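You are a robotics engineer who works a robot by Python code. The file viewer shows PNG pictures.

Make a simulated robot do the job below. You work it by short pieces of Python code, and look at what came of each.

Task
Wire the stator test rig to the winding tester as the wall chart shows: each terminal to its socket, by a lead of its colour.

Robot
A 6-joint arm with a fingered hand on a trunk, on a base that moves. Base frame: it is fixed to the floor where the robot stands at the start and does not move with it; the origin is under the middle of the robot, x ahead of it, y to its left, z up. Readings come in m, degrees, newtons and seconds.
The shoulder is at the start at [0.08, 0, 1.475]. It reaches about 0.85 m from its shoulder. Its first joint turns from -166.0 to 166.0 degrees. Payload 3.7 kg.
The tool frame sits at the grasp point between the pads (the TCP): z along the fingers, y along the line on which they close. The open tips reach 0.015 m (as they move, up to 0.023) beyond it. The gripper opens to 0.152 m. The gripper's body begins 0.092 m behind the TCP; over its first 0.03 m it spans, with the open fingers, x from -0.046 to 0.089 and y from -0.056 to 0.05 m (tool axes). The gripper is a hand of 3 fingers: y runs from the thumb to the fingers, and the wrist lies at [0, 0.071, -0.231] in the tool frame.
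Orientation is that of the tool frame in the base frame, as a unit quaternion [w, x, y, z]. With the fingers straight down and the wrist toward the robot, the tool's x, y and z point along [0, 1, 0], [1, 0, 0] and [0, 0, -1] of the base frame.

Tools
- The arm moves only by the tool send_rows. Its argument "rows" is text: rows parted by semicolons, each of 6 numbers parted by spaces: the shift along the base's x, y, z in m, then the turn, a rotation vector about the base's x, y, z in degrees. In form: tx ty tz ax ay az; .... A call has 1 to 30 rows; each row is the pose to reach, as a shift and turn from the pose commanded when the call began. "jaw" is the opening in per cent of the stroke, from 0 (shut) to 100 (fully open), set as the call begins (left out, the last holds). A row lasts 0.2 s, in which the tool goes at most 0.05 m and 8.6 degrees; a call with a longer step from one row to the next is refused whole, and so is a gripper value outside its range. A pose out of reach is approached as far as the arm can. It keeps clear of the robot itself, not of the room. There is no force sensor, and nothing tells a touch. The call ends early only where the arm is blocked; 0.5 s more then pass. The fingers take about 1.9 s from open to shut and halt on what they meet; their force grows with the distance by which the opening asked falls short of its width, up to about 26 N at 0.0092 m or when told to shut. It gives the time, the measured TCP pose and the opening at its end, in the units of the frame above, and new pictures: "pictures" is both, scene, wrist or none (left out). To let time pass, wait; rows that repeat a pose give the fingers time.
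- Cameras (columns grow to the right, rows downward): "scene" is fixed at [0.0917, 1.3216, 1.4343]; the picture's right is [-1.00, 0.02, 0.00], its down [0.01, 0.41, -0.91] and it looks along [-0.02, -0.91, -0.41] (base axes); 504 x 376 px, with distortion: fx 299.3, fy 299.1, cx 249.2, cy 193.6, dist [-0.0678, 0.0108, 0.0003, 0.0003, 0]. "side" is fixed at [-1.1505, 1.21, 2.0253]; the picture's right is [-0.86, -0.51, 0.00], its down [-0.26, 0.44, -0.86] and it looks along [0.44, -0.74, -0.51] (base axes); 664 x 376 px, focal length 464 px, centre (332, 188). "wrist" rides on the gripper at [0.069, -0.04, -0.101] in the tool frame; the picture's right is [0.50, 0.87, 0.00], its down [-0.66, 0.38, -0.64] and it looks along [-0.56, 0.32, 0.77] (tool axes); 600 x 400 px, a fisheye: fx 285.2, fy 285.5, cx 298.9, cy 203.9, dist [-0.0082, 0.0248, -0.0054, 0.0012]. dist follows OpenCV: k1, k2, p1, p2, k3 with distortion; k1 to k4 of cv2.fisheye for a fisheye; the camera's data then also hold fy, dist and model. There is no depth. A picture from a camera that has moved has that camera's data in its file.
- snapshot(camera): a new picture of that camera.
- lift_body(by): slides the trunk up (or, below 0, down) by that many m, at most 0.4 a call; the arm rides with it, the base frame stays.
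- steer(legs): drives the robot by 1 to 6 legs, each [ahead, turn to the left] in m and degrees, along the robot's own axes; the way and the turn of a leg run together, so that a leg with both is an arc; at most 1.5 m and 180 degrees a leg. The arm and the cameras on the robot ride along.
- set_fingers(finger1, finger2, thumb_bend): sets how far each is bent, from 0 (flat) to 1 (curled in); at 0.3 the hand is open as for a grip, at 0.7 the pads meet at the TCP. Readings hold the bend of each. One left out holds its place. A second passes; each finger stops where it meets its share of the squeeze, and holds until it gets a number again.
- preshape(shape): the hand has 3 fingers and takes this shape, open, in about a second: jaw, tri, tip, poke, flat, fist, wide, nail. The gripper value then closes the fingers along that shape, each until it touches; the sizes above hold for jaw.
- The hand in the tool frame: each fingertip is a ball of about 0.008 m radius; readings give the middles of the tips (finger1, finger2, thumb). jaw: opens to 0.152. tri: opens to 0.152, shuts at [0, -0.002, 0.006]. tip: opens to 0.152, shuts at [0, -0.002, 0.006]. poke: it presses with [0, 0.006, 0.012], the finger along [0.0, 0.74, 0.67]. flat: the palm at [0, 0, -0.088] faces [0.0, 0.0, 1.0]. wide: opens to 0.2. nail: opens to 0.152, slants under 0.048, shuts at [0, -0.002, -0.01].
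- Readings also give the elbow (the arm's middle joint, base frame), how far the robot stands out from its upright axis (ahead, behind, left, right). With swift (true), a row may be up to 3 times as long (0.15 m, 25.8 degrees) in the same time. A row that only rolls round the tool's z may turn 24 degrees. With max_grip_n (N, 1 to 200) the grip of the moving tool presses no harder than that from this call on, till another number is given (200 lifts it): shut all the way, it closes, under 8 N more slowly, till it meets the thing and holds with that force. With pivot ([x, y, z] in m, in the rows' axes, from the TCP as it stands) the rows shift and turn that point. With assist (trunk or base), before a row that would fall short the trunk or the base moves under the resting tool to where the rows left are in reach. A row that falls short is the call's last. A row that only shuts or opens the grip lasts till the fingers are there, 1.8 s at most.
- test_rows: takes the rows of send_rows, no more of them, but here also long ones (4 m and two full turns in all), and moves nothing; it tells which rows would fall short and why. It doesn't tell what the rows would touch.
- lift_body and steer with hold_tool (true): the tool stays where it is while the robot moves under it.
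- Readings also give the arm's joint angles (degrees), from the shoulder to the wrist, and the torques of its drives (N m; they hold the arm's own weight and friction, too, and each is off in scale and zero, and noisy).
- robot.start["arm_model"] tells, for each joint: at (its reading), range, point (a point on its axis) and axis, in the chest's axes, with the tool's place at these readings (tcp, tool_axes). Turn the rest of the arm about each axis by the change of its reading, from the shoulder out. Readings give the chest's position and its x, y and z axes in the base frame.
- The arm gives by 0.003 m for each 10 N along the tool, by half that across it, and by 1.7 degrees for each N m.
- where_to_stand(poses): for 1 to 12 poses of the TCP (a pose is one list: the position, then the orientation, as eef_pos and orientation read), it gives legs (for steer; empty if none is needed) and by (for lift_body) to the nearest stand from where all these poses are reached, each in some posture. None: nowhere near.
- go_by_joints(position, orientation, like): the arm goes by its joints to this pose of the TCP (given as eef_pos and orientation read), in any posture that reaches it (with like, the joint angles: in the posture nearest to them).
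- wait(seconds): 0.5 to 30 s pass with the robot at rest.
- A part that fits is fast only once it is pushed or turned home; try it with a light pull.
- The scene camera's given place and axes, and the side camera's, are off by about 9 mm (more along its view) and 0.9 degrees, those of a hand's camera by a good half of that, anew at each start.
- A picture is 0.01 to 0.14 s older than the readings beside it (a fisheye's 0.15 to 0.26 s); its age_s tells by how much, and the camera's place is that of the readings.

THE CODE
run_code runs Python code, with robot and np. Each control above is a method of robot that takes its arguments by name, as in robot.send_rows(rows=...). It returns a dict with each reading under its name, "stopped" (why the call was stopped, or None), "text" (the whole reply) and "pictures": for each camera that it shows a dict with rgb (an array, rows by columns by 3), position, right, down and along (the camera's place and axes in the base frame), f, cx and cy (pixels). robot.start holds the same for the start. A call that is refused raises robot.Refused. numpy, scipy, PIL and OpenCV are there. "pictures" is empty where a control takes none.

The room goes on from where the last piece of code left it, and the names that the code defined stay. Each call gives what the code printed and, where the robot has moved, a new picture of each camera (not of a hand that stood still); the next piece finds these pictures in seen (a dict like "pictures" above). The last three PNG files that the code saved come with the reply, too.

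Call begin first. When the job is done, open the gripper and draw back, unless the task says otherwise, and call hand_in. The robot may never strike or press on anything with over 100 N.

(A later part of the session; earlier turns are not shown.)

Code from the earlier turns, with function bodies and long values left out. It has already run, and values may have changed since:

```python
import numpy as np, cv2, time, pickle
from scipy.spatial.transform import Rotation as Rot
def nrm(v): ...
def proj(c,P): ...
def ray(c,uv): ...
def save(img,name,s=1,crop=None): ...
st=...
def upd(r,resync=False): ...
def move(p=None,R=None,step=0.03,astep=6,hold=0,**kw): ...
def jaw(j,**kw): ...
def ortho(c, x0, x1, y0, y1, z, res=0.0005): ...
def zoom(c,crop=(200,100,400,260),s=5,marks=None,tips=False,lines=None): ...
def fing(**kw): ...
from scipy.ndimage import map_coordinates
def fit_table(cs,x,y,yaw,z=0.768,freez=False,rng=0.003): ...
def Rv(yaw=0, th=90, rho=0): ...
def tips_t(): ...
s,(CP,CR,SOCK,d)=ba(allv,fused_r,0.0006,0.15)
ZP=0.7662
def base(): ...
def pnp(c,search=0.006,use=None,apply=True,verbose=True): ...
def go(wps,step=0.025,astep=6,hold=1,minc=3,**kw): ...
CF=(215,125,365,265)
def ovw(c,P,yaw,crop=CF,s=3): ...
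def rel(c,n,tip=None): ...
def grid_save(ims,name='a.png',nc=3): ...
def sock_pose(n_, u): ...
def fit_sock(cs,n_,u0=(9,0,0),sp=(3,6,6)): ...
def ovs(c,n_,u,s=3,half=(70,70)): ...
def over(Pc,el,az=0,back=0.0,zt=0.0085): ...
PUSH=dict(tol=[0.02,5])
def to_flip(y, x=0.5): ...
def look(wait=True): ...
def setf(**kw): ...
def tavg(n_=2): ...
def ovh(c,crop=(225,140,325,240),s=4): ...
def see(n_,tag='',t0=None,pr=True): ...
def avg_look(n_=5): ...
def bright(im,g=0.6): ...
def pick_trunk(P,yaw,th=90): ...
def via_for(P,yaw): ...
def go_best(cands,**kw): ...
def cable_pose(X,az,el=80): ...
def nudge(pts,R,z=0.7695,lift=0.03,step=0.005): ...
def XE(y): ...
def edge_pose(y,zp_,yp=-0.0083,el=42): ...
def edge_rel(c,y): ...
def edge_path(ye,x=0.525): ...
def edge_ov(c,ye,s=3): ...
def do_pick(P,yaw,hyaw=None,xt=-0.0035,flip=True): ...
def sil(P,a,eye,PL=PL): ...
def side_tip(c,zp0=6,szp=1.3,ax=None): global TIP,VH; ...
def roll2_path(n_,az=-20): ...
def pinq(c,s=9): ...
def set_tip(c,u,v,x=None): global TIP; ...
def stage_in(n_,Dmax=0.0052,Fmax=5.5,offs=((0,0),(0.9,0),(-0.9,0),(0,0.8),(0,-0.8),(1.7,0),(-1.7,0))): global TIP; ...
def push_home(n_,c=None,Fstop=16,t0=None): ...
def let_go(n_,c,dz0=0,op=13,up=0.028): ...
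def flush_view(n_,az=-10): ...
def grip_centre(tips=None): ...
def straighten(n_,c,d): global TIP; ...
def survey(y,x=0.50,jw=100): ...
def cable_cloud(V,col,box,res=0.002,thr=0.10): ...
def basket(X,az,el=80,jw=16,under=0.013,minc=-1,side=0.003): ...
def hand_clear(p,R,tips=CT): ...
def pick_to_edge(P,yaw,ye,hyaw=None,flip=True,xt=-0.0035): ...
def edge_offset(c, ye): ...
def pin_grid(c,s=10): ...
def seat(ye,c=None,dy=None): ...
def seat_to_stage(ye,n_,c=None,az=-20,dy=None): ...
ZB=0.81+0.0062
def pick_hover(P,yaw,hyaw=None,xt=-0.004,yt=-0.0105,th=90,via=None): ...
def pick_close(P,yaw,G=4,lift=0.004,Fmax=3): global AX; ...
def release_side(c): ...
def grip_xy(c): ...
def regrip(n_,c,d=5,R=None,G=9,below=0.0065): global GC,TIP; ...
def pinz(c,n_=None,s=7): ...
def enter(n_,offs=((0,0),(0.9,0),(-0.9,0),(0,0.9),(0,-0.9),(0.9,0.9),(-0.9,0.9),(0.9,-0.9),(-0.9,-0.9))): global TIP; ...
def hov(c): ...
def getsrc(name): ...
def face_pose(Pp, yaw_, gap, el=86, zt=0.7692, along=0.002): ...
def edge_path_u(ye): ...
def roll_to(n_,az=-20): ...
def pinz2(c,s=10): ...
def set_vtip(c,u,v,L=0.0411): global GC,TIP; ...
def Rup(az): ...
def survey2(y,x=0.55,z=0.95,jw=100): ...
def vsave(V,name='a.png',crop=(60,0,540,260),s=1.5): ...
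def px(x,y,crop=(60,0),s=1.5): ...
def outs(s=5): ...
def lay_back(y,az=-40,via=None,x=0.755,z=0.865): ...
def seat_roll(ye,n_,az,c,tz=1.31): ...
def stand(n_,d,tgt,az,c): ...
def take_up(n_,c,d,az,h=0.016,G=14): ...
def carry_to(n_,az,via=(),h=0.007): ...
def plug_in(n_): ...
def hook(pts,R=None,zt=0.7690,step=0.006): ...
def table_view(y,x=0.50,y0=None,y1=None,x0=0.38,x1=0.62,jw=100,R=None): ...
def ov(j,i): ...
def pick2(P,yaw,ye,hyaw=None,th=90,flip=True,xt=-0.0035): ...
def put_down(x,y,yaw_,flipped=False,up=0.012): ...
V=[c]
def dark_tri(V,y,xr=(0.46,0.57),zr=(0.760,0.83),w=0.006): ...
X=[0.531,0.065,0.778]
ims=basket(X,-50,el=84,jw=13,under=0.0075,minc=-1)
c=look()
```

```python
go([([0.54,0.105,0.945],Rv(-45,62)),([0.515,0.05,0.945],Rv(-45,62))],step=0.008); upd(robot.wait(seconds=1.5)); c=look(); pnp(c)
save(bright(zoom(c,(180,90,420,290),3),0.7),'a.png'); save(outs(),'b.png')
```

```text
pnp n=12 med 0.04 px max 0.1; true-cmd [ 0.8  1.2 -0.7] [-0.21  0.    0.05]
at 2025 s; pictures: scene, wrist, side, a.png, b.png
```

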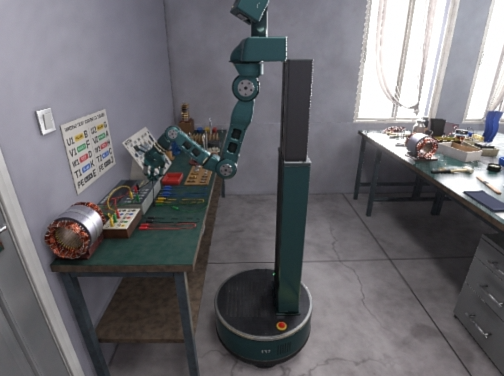

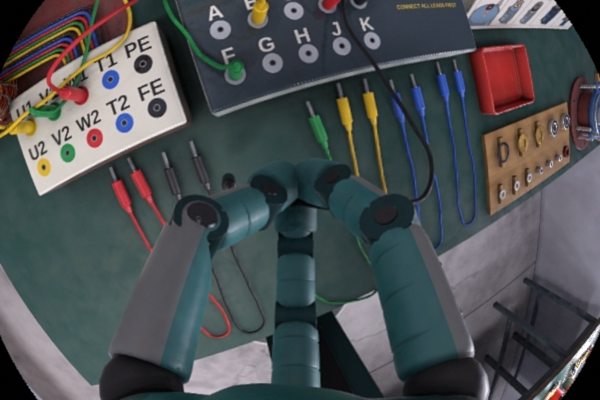

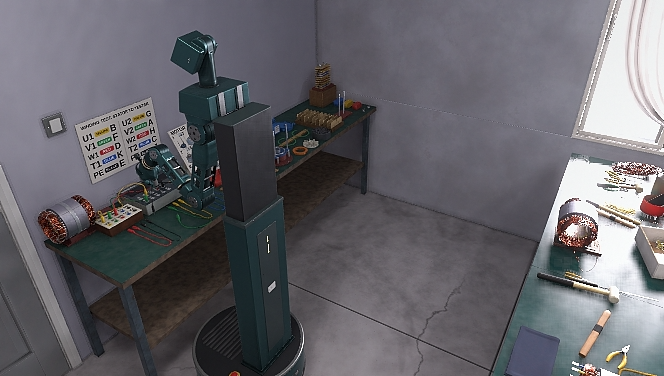

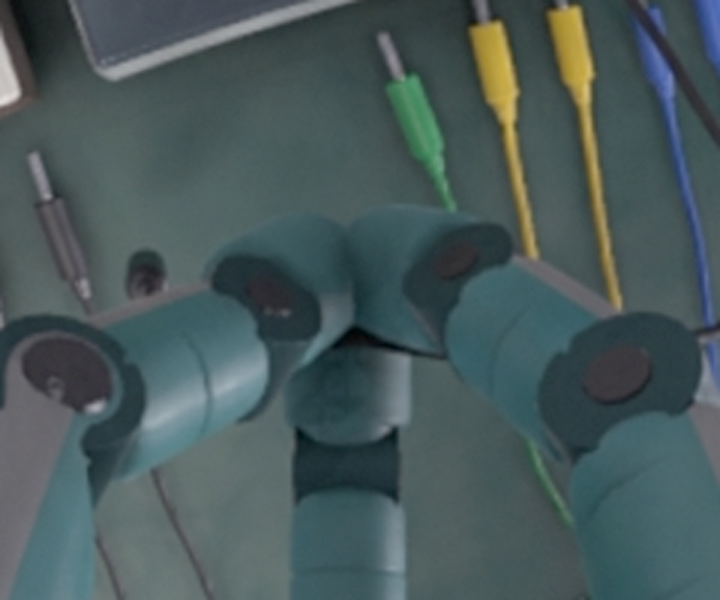

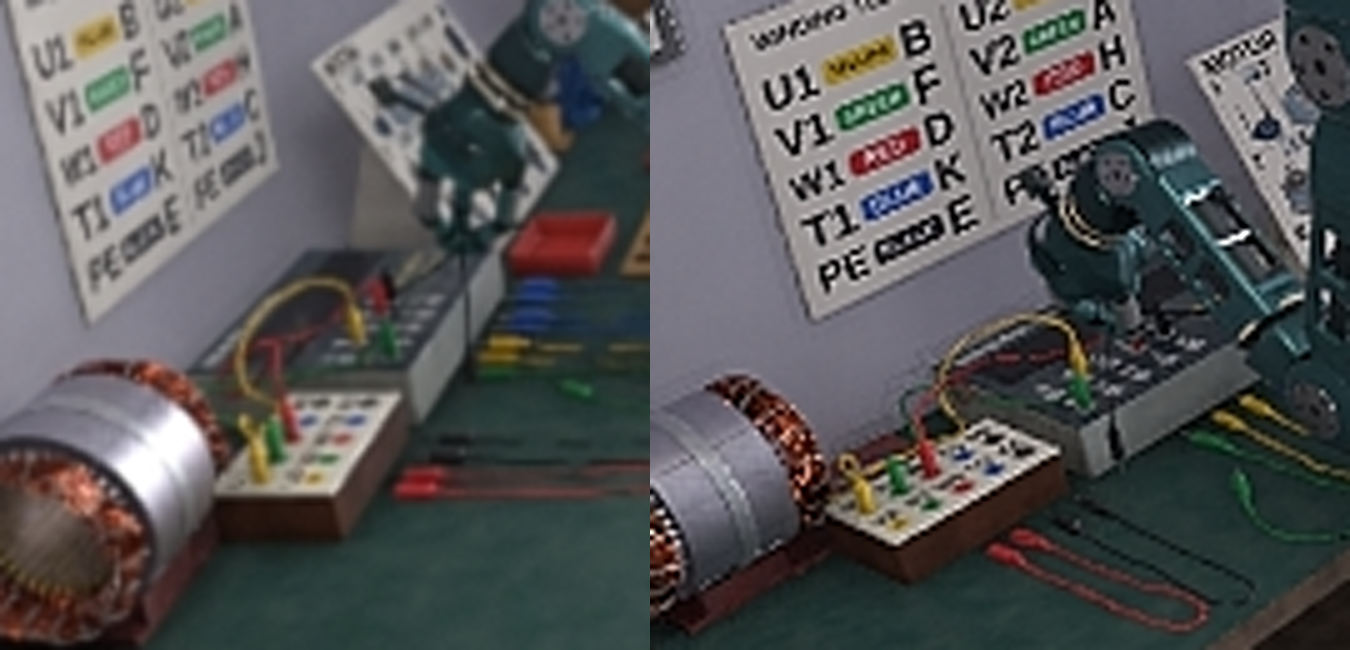

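```python
R=Rv(-45,65)
go([([0.535,0.04,0.935],R),([0.528,0.038,0.905],R),([0.495,0.035,0.875],R),([0.46,0.03,0.84],R),([0.425,0.022,0.805],R)],step=0.008); c=look(); ims=[bright(c['rgb'],0.7)]
jaw(25); move(st.p+[0.005,0,0.05],step=0.012); c=look(); ims.append(bright(c['rgb'],0.7)); grid_save(ims,'b.png',nc=2)
c=table_view(0.05,x=0.50)
```

```text
pnp n=6 med 0.03 px max 0.1; true-cmd [ 0.6  0.1 -0.5] [-0.42  0.1  -0.19]
at 2038 s; pictures: scene, wrist, side, b.png, a.png
```

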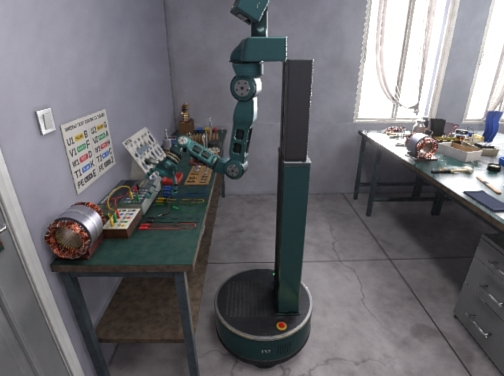

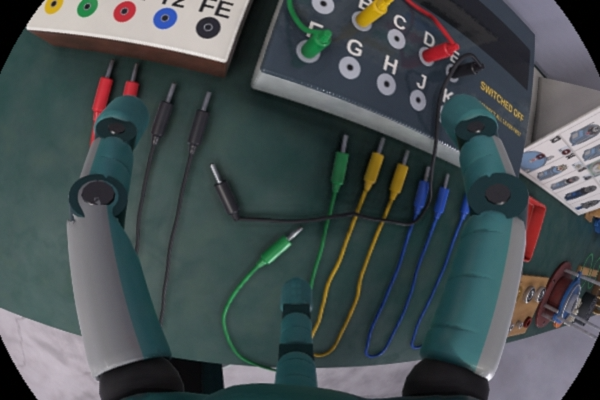

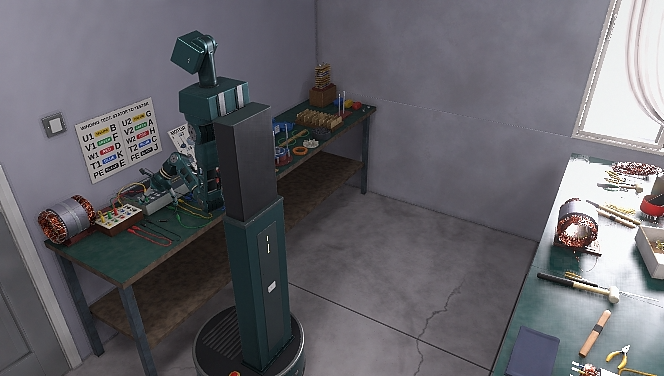

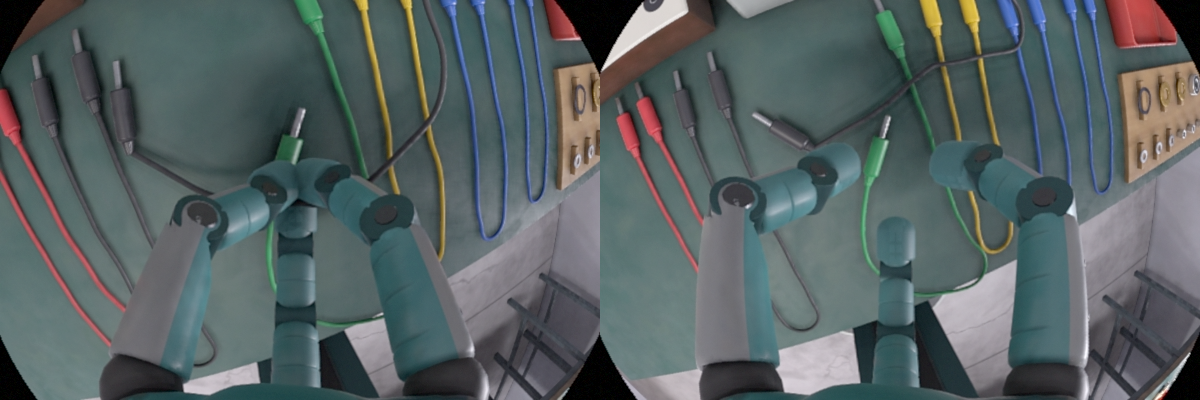

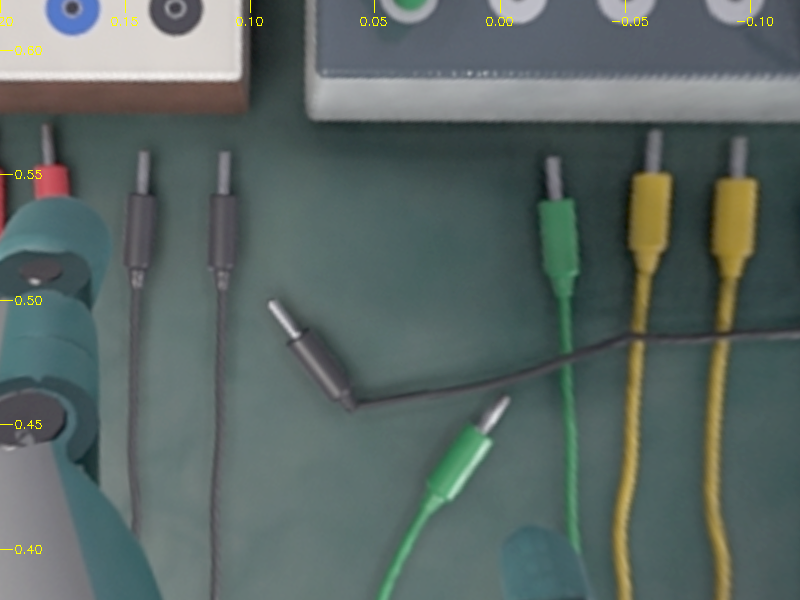

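```python
def pick2(P,yaw,ye,hyaw=None,th=90,flip=True,xt=-0.0035,lift=0.012):
    if flip: jaw(20); to_flip(np.clip(P[1],base()[1]-0.25,base()[1]+0.08))
    hy=yaw if hyaw is None else hyaw
    if pick_trunk(P,hy,th)<3: raise RuntimeError('no trunk')
    c,P,yaw=pick_hover(P,yaw,hyaw=hyaw,xt=xt,via=via_for(P,hy),th=th); ims=[ovw(c,P,yaw)]
    c,im2,held=pick_close(P,yaw,Fmax=3); ims+=[im2[0],im2[2]]
    if held:
        t1=c['tips'].copy(); move(st.p+[0,0,lift],step=0.006,hold=1); c=look(); print(tips_t())
        gap=(c['tips'][0,1]+c['tips'][1,1])/2-c['tips'][2,1]; print('gap %.1f'%(gap*1000))
        held=gap>0.0222
    if held:
        go(edge_path(ye),step=0.012,astep=5,minc=1); c=look(); print(tips_t(),edge_rel(c,ye)); ims.append(edge_ov(c,ye)[:420])
    else: print('STOPPED LOW'); ims.append(zoom(c,CF,3))
    grid_save([bright(cv2.resize(i,(330,308)),0.7) for i in ims],nc=4); st.P,st.yaw=P,yaw; return c,held
P,yaw,s_=fit_table([c],*ov(318,362),38,z=ZP); print(P,yaw,s_)
ye=-0.005; c,held=pick2(P,yaw,ye)
```

```text
[0.4752 0.0696 0.7662] 43.793170727012985 2.7333136245309375
trunk 1.35 margin 26 (now 1.33: 23)
plug [0.4739 0.072  0.7662] yaw 37.4 score 2.62
clearance at surface (12.1, 'dist0', 'table')
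down at 0.768 [0.772  0.7718 0.7723] [-0.5  0.9  4.7]
plug [0.4727 0.071  0.7662] yaw 37.6 score 2.95 tool [ -2.1 -10.4   8.9]
[[6.2, 2.8, 7.0], [-5.8, 3.5, 7.1], [0.5, -20.8, 4.6]]
[[5.9, 3.7, 7.1], [-5.8, 3.5, 7.1], [0.5, -20.8, 4.6]]
HELD
[[5.9, 3.7, 7.1], [-5.8, 3.5, 7.1], [0.5, -20.8, 4.6]]
gap 24.4
[[5.9, 3.7, 7.1], [-5.8, 3.5, 7.1], [0.5, -20.8, 4.6]] [-8.4 26.3]
at 2075 s; pictures: scene, wrist, side, a.png
```

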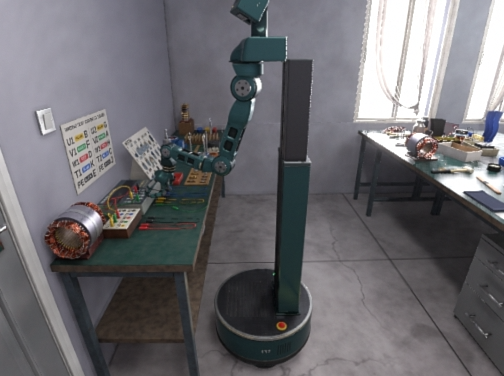

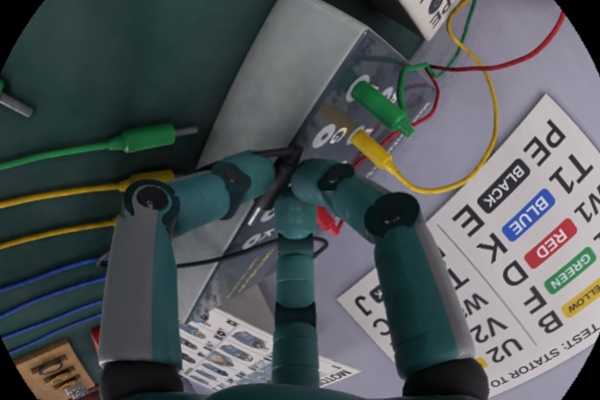

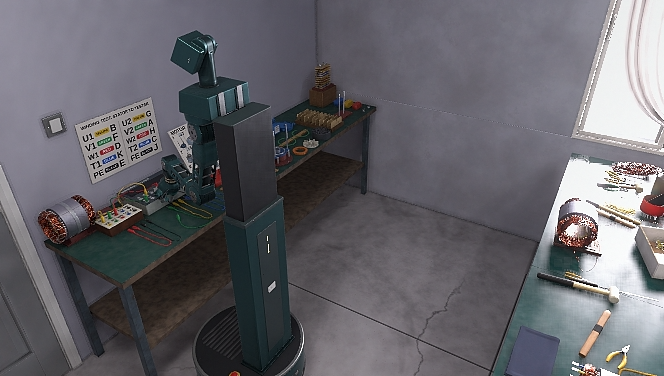

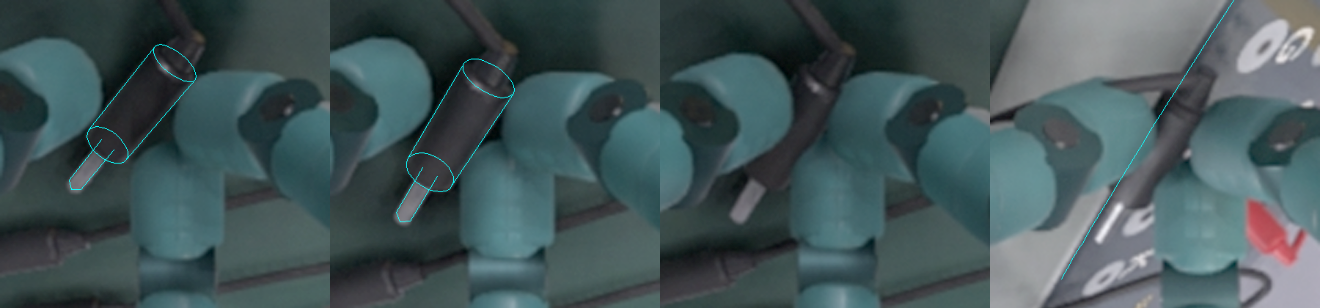

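```python
n='FE'; c,ok=seat_roll(ye,n,-10,c,tz=1.31); save(bright(ovh(c,(225,145,325,245)),0.6),'c.png')
```

```text
edge offset -0.8 rel -0.1
contact at 9.2 Ft [ 0.1 -0.5 -6.3] [[5.9, 3.7, 7.1], [-5.8, 3.5, 7.1], [0.5, -20.8, 4.6]]
[[5.9, 3.1, 7.0], [-6.3, 2.9, 7.2], [0.3, -20.3, 4.9]]
SEATED
pnp n=4 med 0.05 px max 0.1; true-cmd [ 0.2 -0.5  0.1] [-0.11  0.07 -0.05]
[[5.9, 3.1, 7.0], [-4.6, 2.9, 7.3], [-0.9, -17.7, 5.5]]
VH [ -3.1  -6.8   2.9 -89.8  -0.4] score 2.38 TIP [-35.7  -7.2   2.6] px [249.6 236.1]
[-15.3   2.8   6.7]
grid origin 233 214 scale 10
at 2091 s; pictures: scene, wrist, side, a.png, b.png, c.png
```

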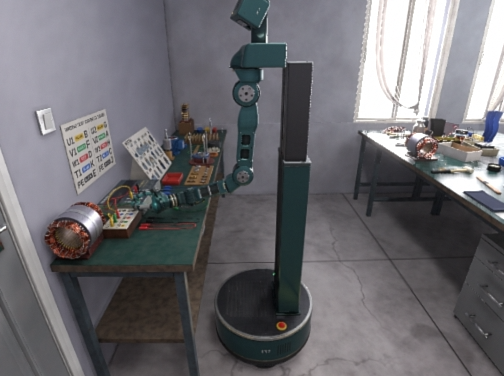

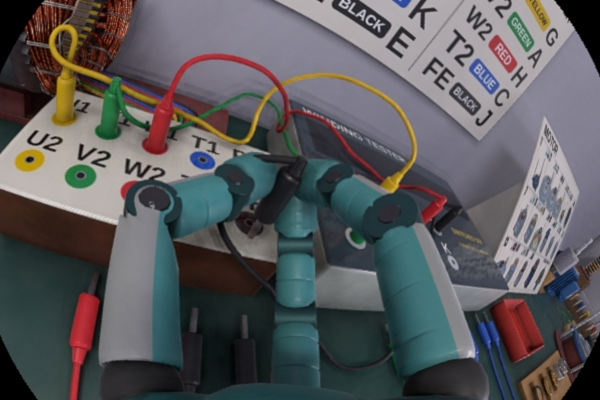

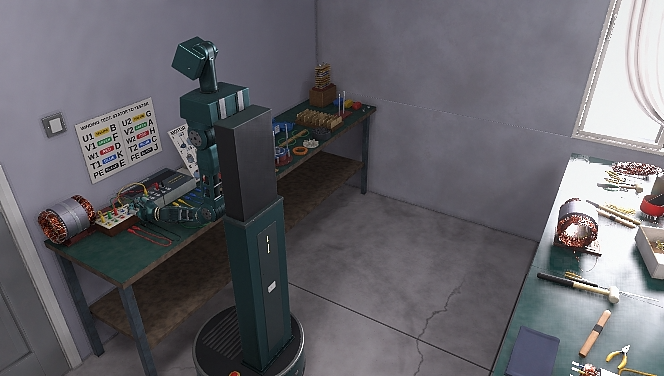

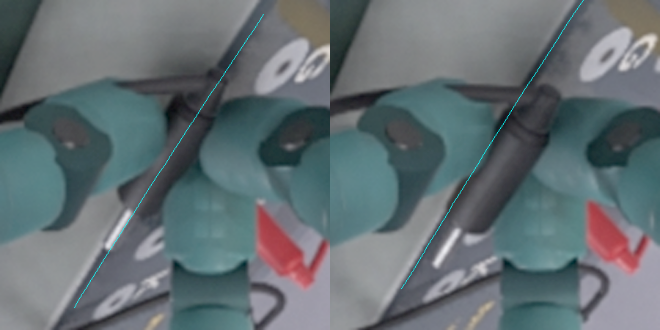

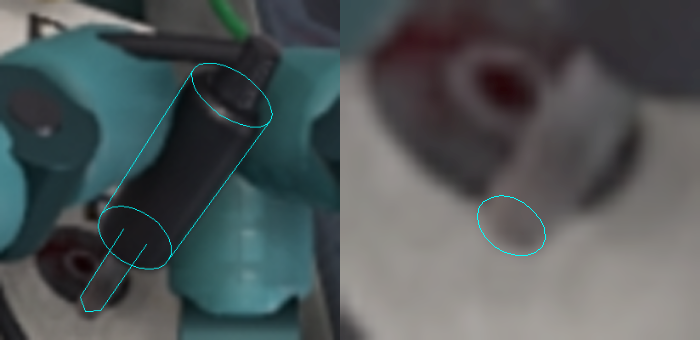

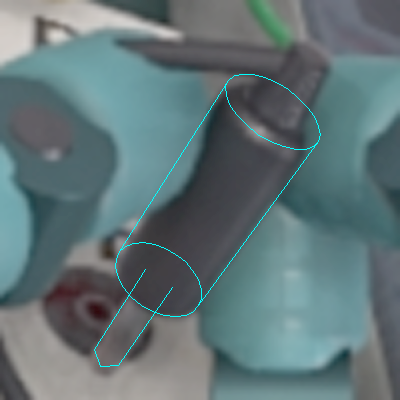

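```python
set_tip(c,250.2,235.6,AX-0.0327)
c,ims,d=stage_in(n); ims.append(cv2.resize(zoom(c,(215,140,335,260),3),ims[0].shape[1::-1])); grid_save([bright(i,0.7) for i in ims],nc=4)
```

```text
TIP [-34.8  -7.2   2.2]
servo 2 [0.1 0.  1.1]
dn [-0.   0.1 -0.9] dev [-0.1 -0.9 -0.2] F [ 0.4 -0.5  0.6] 
dn [-0.   0.1 -2. ] dev [-0.1 -0.8  0.5] F [ 0.3 -0.6  3. ] 
dn [-0.1  0.1 -2.4] dev [-0.2 -0.8  2. ] F [-1.1 -1.1  4.7] 
servo 4 [ 0.1 -0.7  1.2]
dn [-0.6  0.  -0.5] dev [-0.2 -0.8  0.7] F [ 0.5 -0.1  0.4] 
dn [-0.6  0.2 -2.1] dev [-0.2 -0.6  0.9] F [-1.4 -1.4  3.4] 
dn [-0.7  0.2 -2.4] dev [-0.3 -0.6  2.3] F [-0.6 -1.9  5.2] 
servo 4 [ 0.  -0.7  0.5]
dn [-0.  -0.3 -0.5] dev [ 0.2 -1.4  0.5] F [0.9 0.  1.9] 
dn [-0.1 -0.1 -2.5] dev [ 0.2 -1.1  0.2] F [-1.1 -0.9  2.7] 
dn [-0.1 -0.1 -2.8] dev [ 0.2 -1.1  1.7] F [ 1.7 -0.6  4.2] 
dn [-0.1 -0.2 -3. ] dev [ 0.1 -1.1  3.4] F [ 0.1 -1.4  6.3] 
STAGED (-0.9, 0) depth 3.0 [[6.5, 3.5, 7.1], [-4.6, 2.9, 7.3], [0.3, -18.5, 5.5]]
at 2119 s; pictures: scene, wrist, side, a.png
```

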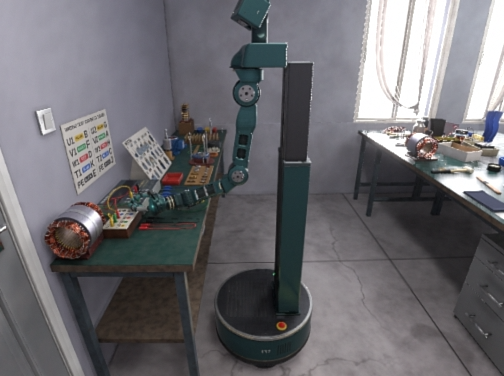

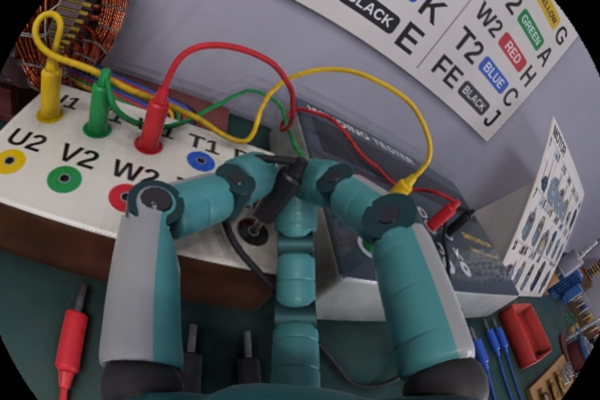

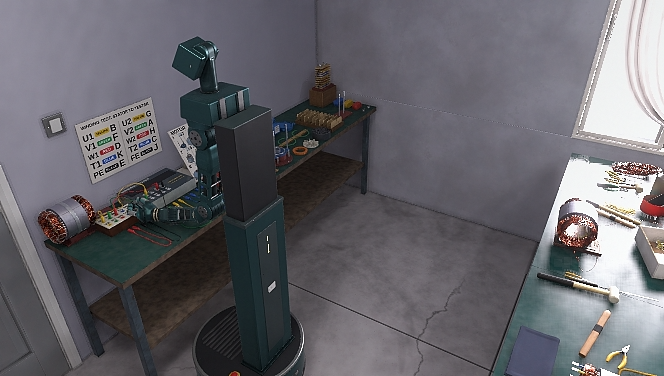

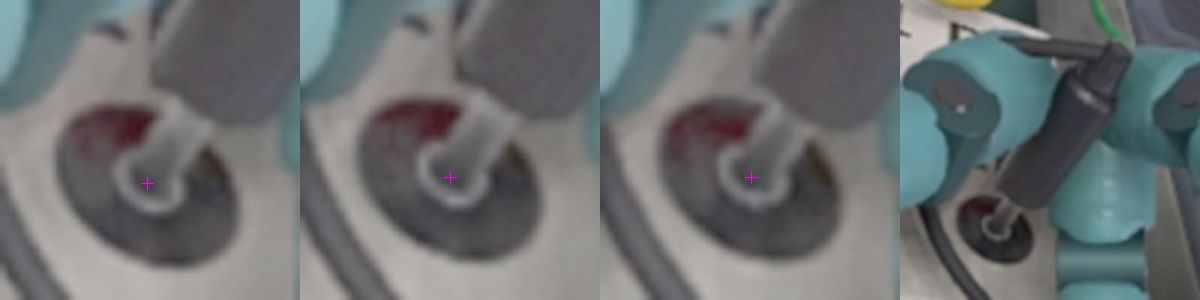

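```python
def deeper(n_,c,ang=4,dz=0.003):
    F0=st.Fz; move(st.p+[0,0,max(0,F0/1750-0.0006)],hold=1,**PUSH); t0=tavg(2)[0]; c,F=see(n_,'unloaded',t0)
    X=SOCK[n_]-(c['fp']-c['cp']); ax=-st.R[:,1]; ax=nrm(np.r_[ax[:2],0])
    Rr=Rot.from_rotvec(ax*np.radians(ang)).as_matrix(); move(X+Rr@(st.p-X),Rr@st.R,astep=2,hold=1,**PUSH); c,F=see(n_,'tilted',t0)
    for k in range(2):
        move(st.p+[0,0,-dz/2],hold=1,**PUSH); c,F=see(n_,'dn',t0)
        if F[2]>4: break
    st.Fz=F[2]+1; print(tips_t(),'el %.1f'%np.degrees(-np.arcsin(st.R[2,2]))); return c,-rel(c,n_)[2]/1000
c,d=deeper(n,c); save(bright(zoom(c,(215,140,335,260),4),0.7),'a.png')
```

```text
unloaded [-0.3 -0.1 -2.7] dev [ 0.  -1.1  0.7] F [-2.3 -0.3  0.6] 
tilted [-0.3 -0.  -3.3] dev [ 0.2 -1.2  0.1] F [-1.4 -0.3 -0.1] 
dn [-0.2 -0.1 -3.7] dev [ 0.3 -1.3  1.1] F [1.2 0.4 0.1] 
dn [-0.3 -0.1 -4.2] dev [ 0.1 -1.3  2.1] F [-2.  -0.5  4.4] 
[[5.7, 2.2, 7.0], [-5.5, 3.1, 8.2], [0.3, -18.5, 5.5]] el 6.0
at 2124 s; pictures: scene, wrist, side, a.png
```

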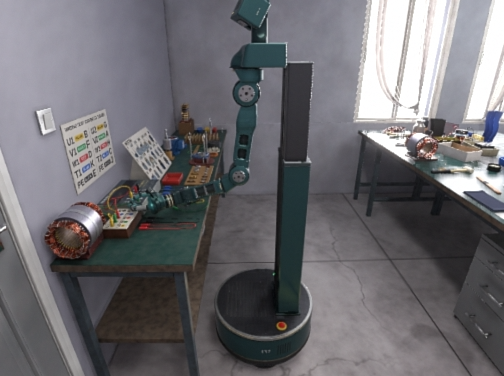

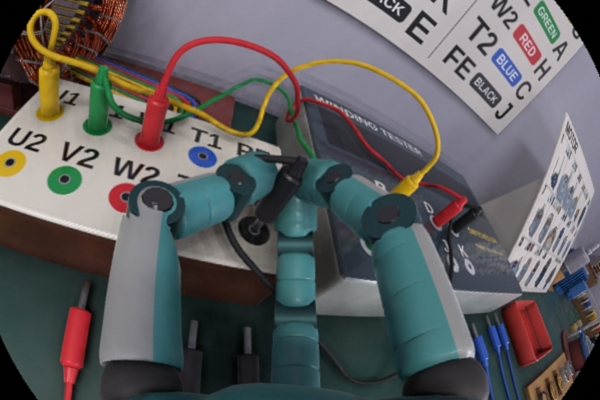

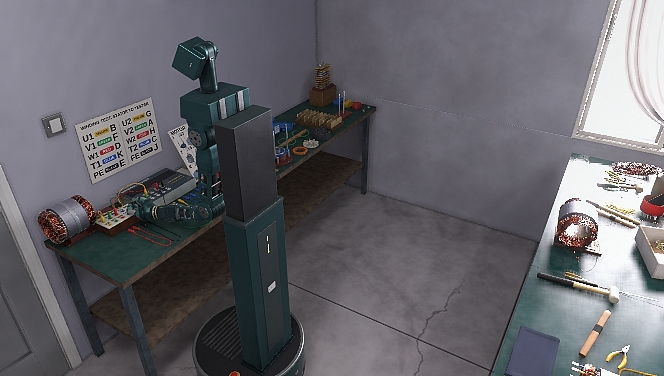

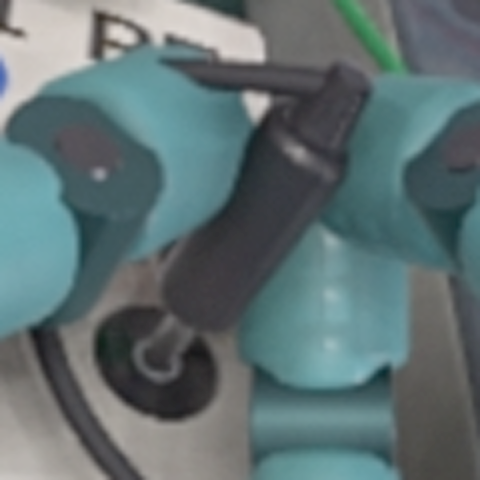

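```python
print({k:v for k,v in st.r.items() if 'bend' in k or 'finger' in k.lower()}); print(getsrc('fing'))
move(st.p+[0,0,0.0015],hold=1,**PUSH)
fing(thumb_bend=0.612); c=look(); print(tips_t()); ims=[zoom(c,(215,140,335,260),3)]
fing(finger1=0.675,finger2=0.675); c=look(); print(tips_t()); ims.append(zoom(c,(215,140,335,260),3))
grid_save([bright(i,0.7) for i in ims],nc=2)
```

```text
{'bend': [0.7, 0.7, 0.64], 'fingertips': [[0.0057, 0.0022, 0.007], [-0.0055, 0.0031, 0.0082], [0.0003, -0.0185, 0.0055]]}
('h7.py', 'def fing(**kw):\n    r=robot.set_fingers(**kw); upd(r); return r\n\n')
[[7.4, 3.9, 9.0], [-5.3, 3.4, 8.6], [-0.1, -24.0, 4.7]]
[[11.9, 7.0, 6.3], [-6.6, 4.4, 7.0], [-0.1, -24.0, 4.7]]
at 2128 s; pictures: scene, wrist, side, a.png
```

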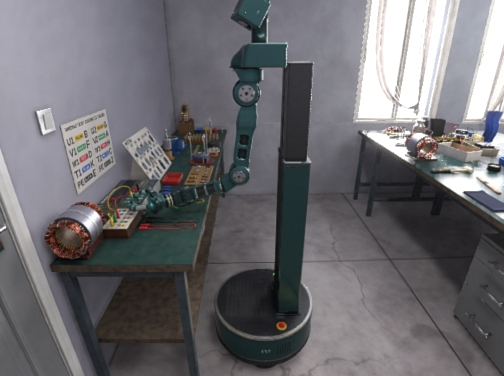

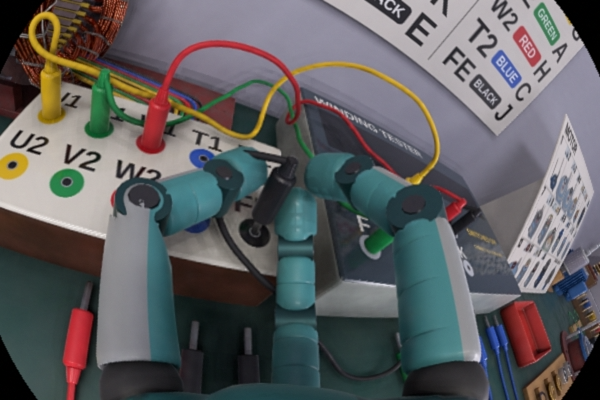

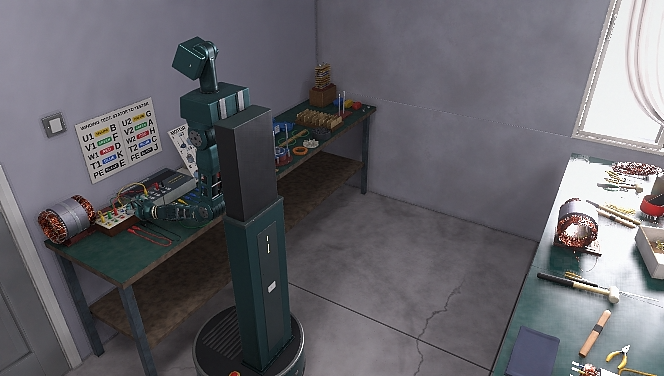

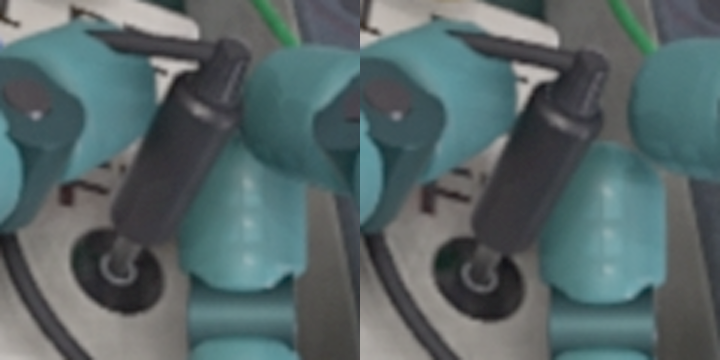

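```python
move(st.p+st.R@[0.002,0,-0.007],step=0.003,hold=1,**PUSH); c=look(); ims=[zoom(c,(205,120,345,260),3)]
move(st.p+st.R@[0.003,0,-0.010],step=0.004,hold=1,**PUSH); c=look(); ims.append(zoom(c,(205,120,345,260),3))
grid_save([bright(i,0.7) for i in ims],nc=2)
```

```text
at 2131 s; pictures: scene, wrist, side, a.png
```

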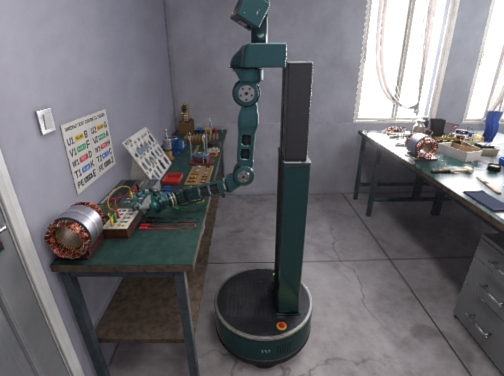

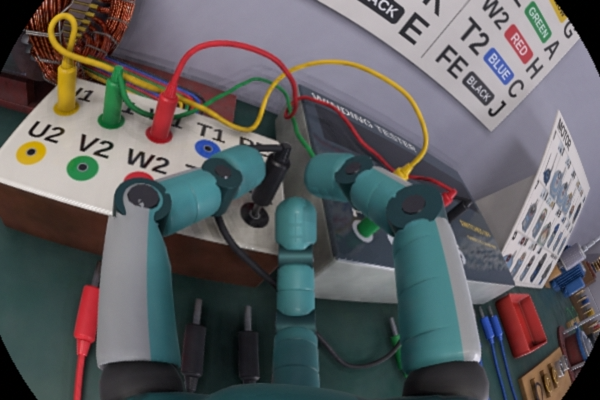

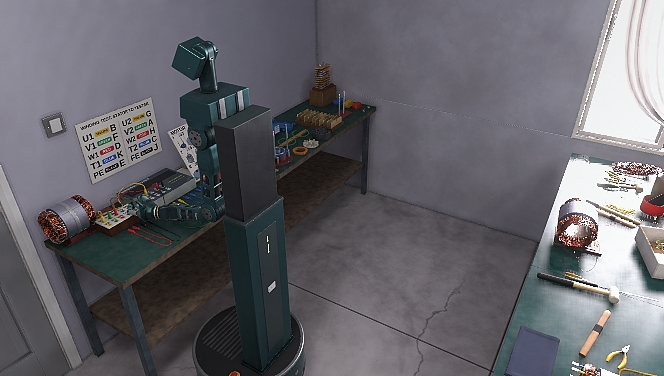

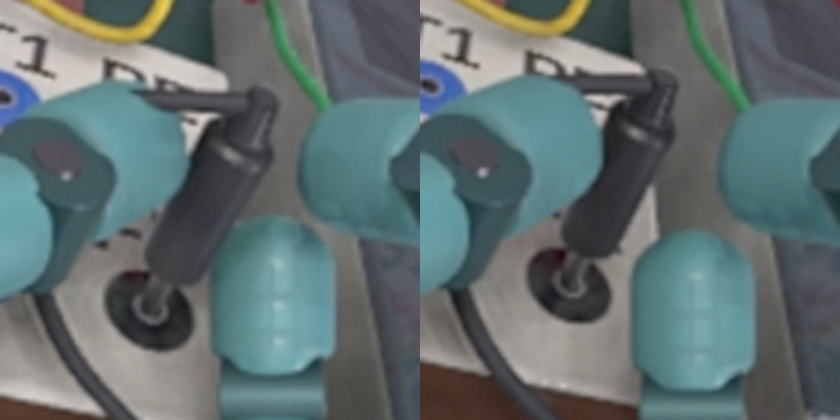

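```python
def swing_high(n_,d,az1,h=0.030):
    cs=[look()]; pnp(cs[0],verbose=False); Pc,a=sock_pose(n_,(d*1000,0,0)); p0=st.p+[-0.003,0,0.022]; R0=st.R
    go([(p0,R0)],step=0.008,minc=-3); setf(finger1=0.60,finger2=0.61,thumb_bend=0.595)
    def ov_(el,az,back=0.0): p,R=over(Pc,el,az,h); return p-np.array([back,0,0]),R
    go_best([[ov_(25,a0,0.015),ov_(45,a0,0.008)] for a0 in (-20,-10,0,10)],step=0.01,astep=5,minc=-2); cs.append(look()); pnp(cs[1],verbose=False)
    go_best([[ov_(68,a0),ov_(88,az1)] for a0 in (az1,az1/2,0)],step=0.01,astep=5,minc=-2); c=look(); pnp(c); cs.append(c)
    u,s_=fit_sock(cs,n_,u0=(d*1000,0,0),sp=(1.5,4,4)); print('standing',u.round(1),'score %.2f'%s_)
    grid_save([bright(ovs(x,n_,u),0.7) for x in cs]); return c,u
c,u=swing_high(n,0.0055,-50)
```

```text
pnp n=5 med 0.03 px max 0.1; true-cmd [ 0.7 -0.8  0.2] [ 0.02 -0.13 -0.23]
standing [4.4 3.1 7.6] score 2.10
at 2141 s; pictures: scene, wrist, side, a.png
```

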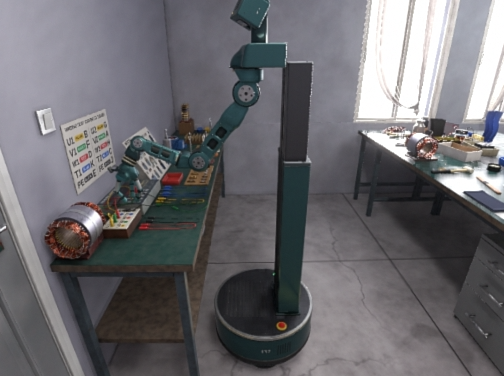

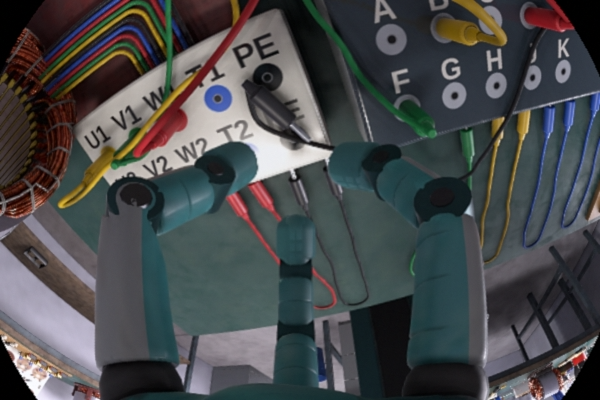

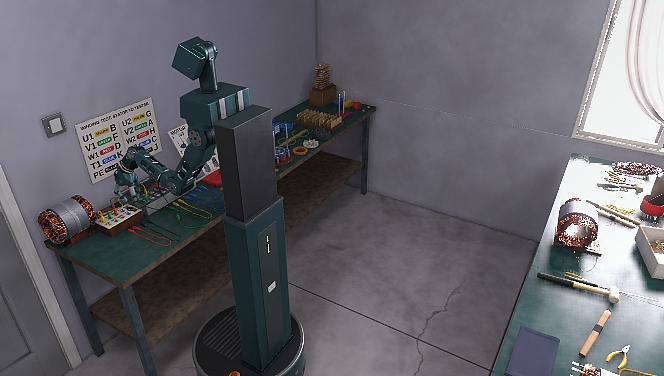

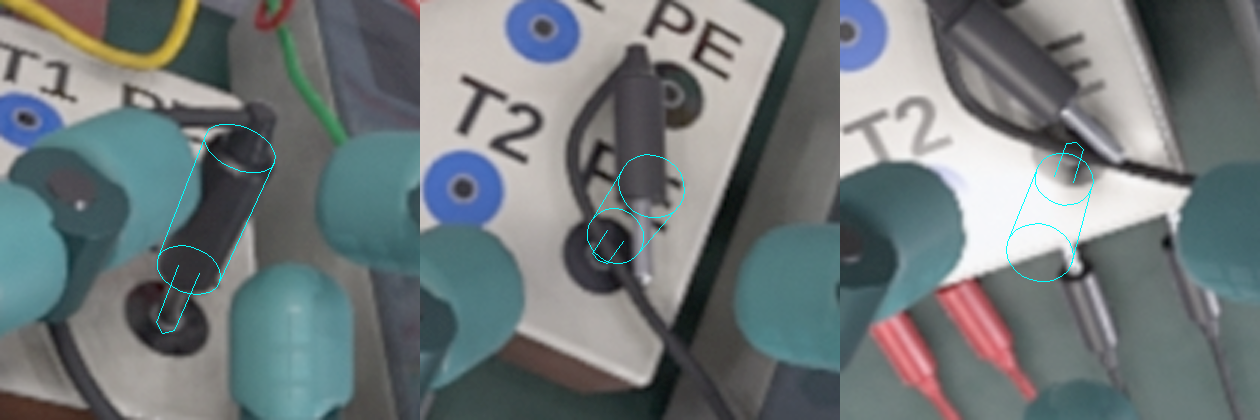

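```python
go([([0.58,0.11,0.91],Rv(-35,70))],step=0.02); jaw(100); V=[]
for p,R in (([0.58,0.10,0.91],Rv(-35,70)),([0.55,0.07,0.89],Rv(0,30)),([0.53,0.06,0.90],Rv(-15,60))):
    go([(p,R)],step=0.03,astep=8); v=avg_look(2); pnp(v); V.append(v)
for y in (0.09,0.07,0.05,0.03,0.01,-0.01,-0.03,-0.05): print(dark_tri(V,y,xr=(0.44,0.61)))
vsave([dict(rgb=bright(v['rgb'],0.7)) for v in V],crop=(120,0,520,280),s=1.7)
save(bright(ortho(V[0],0.55,0.68,0.06,0.22,ZB,0.00025),0.8),'b.png')
```

```text
pnp n=6 med 0.02 px max 0.0; true-cmd [ 0.4 -0.5  0.3] [ 0.02 -0.01 -0.18]
pnp n=10 med 0.04 px max 0.1; true-cmd [-0.3 -1.  -0.5] [ 0.15  0.05 -0.27]
pnp n=10 med 0.04 px max 0.1; true-cmd [-0.4 -0.8  0.1] [-0.07  0.04 -0.08]
(np.float64(0.58), 0.09, np.float64(0.8245), 6.5)
(np.float64(0.5795), 0.07, np.float64(0.7845), 10.6)
(np.float64(0.578), 0.05, np.float64(0.8155), 6.8)
(np.float64(0.603), 0.03, np.float64(0.797), 12.5)
(np.float64(0.601), 0.01, np.float64(0.8145), 26.9)
(np.float64(0.607), -0.01, np.float64(0.823), 18.2)
(np.float64(0.566), -0.03, np.float64(0.8085), 18.6)
(np.float64(0.6095), -0.05, np.float64(0.8145), 20.9)
at 2150 s; pictures: scene, wrist, side, a.png, b.png
```

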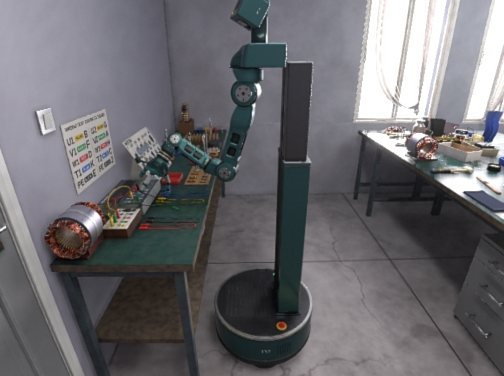

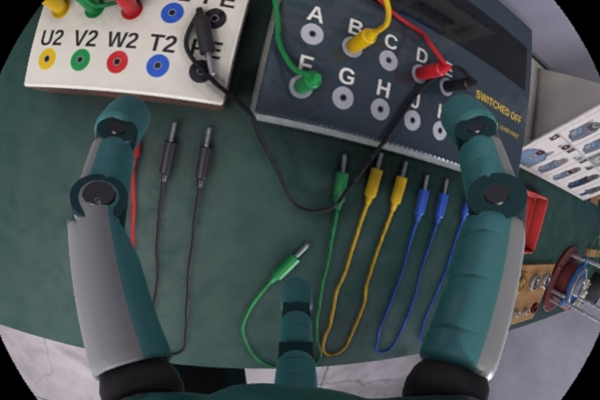

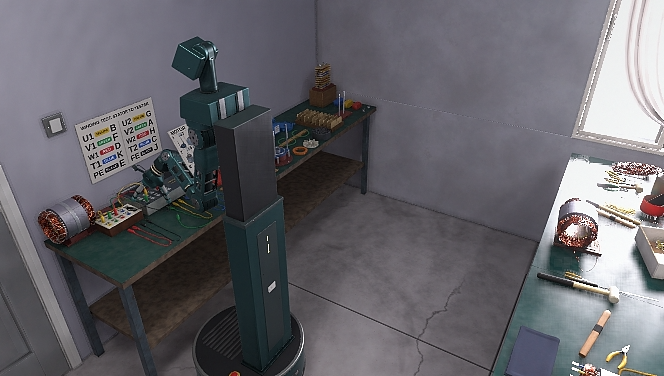

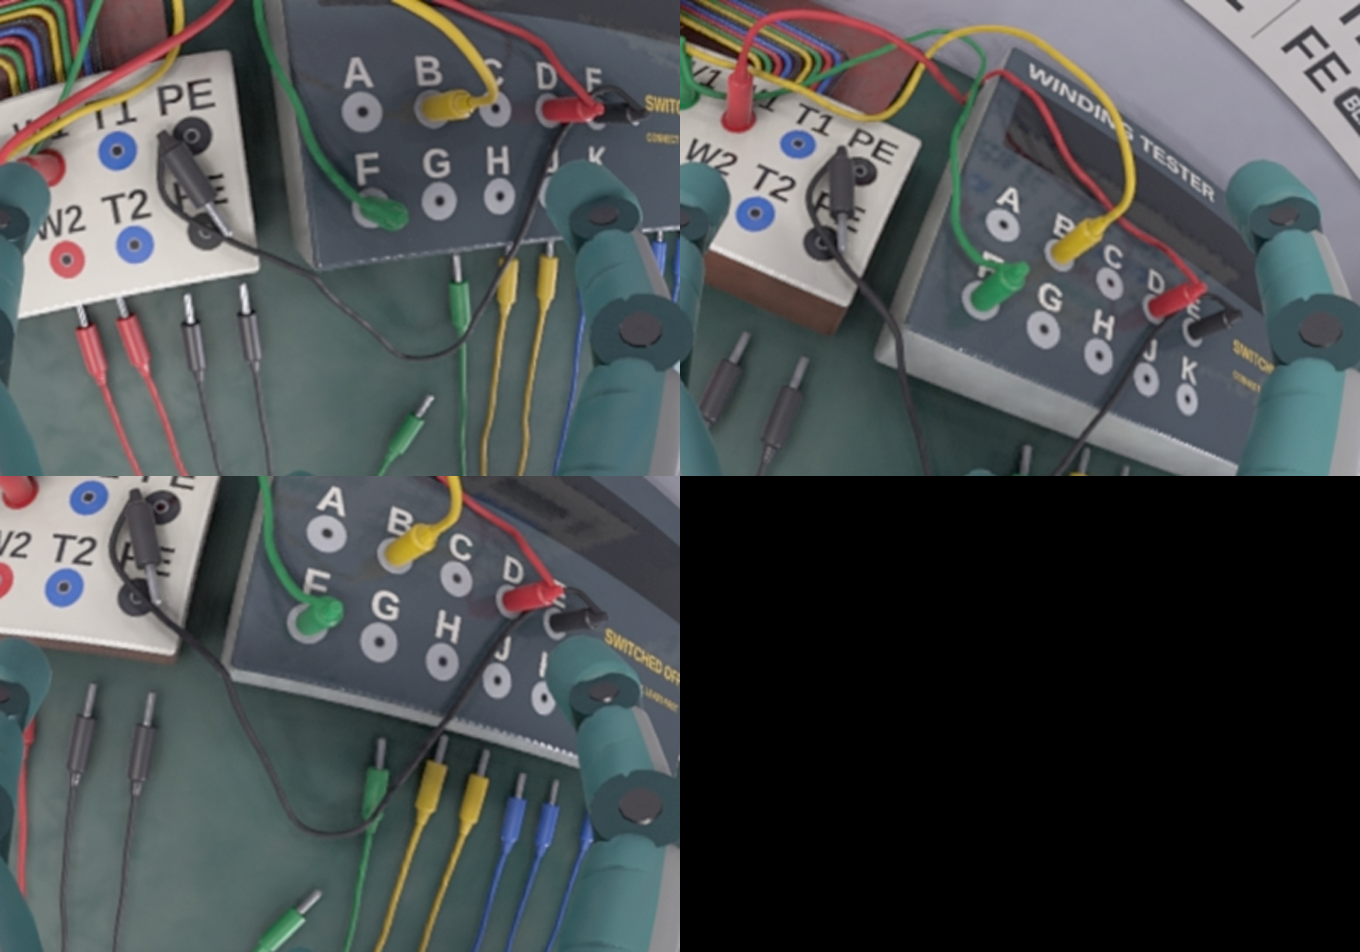

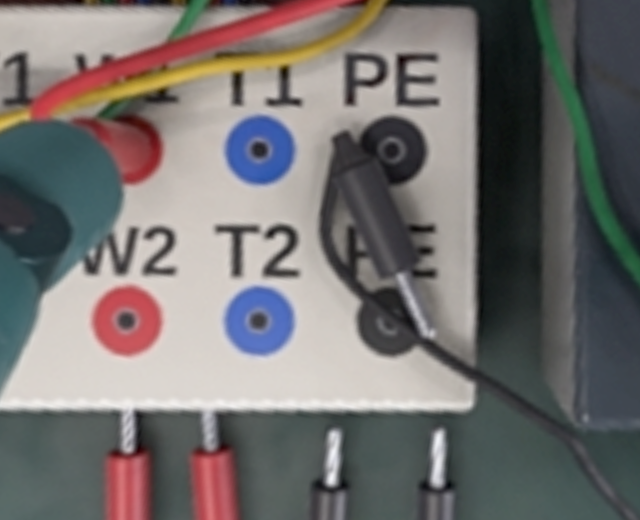

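```python
def dmask(v):
    im=v['rgb'].astype(np.float32); g=im[...,1]
    return cv2.GaussianBlur(np.clip((cv2.GaussianBlur(g,(0,0),5)-cv2.GaussianBlur(g,(0,0),1.2))/(cv2.GaussianBlur(g,(0,0),5)+5),0,None)*(g<48)*(im[...,1]-im[...,0]<8)*(im[...,2]-im[...,0]<12),(0,0),1)
def dtrace(c,uvs,others,zr=(0.761,0.93)):
    M=[dmask(o) for o in others]
    for uv in uvs:
        dd=ray(c,uv)[0]; X=c['position']+np.arange(0.04,0.45,0.0005)[:,None]*dd; X=X[(X[:,2]>zr[0])&(X[:,2]<zr[1])]; s=np.ones(len(X))
        for o,m in zip(others,M): u=proj(o,X); s*=map_coordinates(m,[u[:,1],u[:,0]],order=1)
        pk=[i for i in range(1,len(s)-1) if s[i]>=s[i-1] and s[i]>s[i+1] and s[i]>0.4*s.max()]
        print(np.round(uv),[(X[i].round(4).tolist(),round(float(s[i]**(1/len(others))),2)) for i in sorted(pk,key=lambda i:-s[i])[:2]])
dtrace(V[2],[px(x,y-476,(120,0),1.7) for x,y in [(183,632),(205,652),(228,682),(243,718),(262,755),(285,805)]],V[:2])
```

```text
[228.  92.] [([0.5848, 0.0989, 0.8191], 0.34)]
[241. 104.] [([0.5775, 0.0883, 0.8232], 0.11)]
[254. 121.] [([0.5671, 0.0763, 0.8203], 0.13), ([0.568, 0.0752, 0.8079], 0.11)]
[263. 142.] [([0.5532, 0.0668, 0.8178], 0.07)]
[274. 164.] [([0.5378, 0.0528, 0.8018], 0.05)]
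[288. 194.] [([0.5141, 0.0345, 0.7905], 0.04)]
at 2150 s; pictures: none, as the robot has not moved
```

```python
X=[0.548,0.0625,0.811]
jaw(20); ims=basket(X,-25,el=72,jw=17,under=0.013,minc=-1)
go([([0.565,0.075,0.87],Rv(-35,68)),([0.60,0.095,0.95],Rv(-45,62)),([0.605,0.095,1.0],Rv(-45,60))],step=0.010); c=look(); ims.append(zoom(c,(180,90,420,290),2))
grid_save([bright(i,0.7) for i in ims]); save(outs(),'b.png')
```

```text
[[7.0, 3.9, 8.3], [-7.5, 4.0, 7.5], [-0.2, -6.8, 9.0]]
at 2164 s; pictures: scene, wrist, side, a.png, b.png
```

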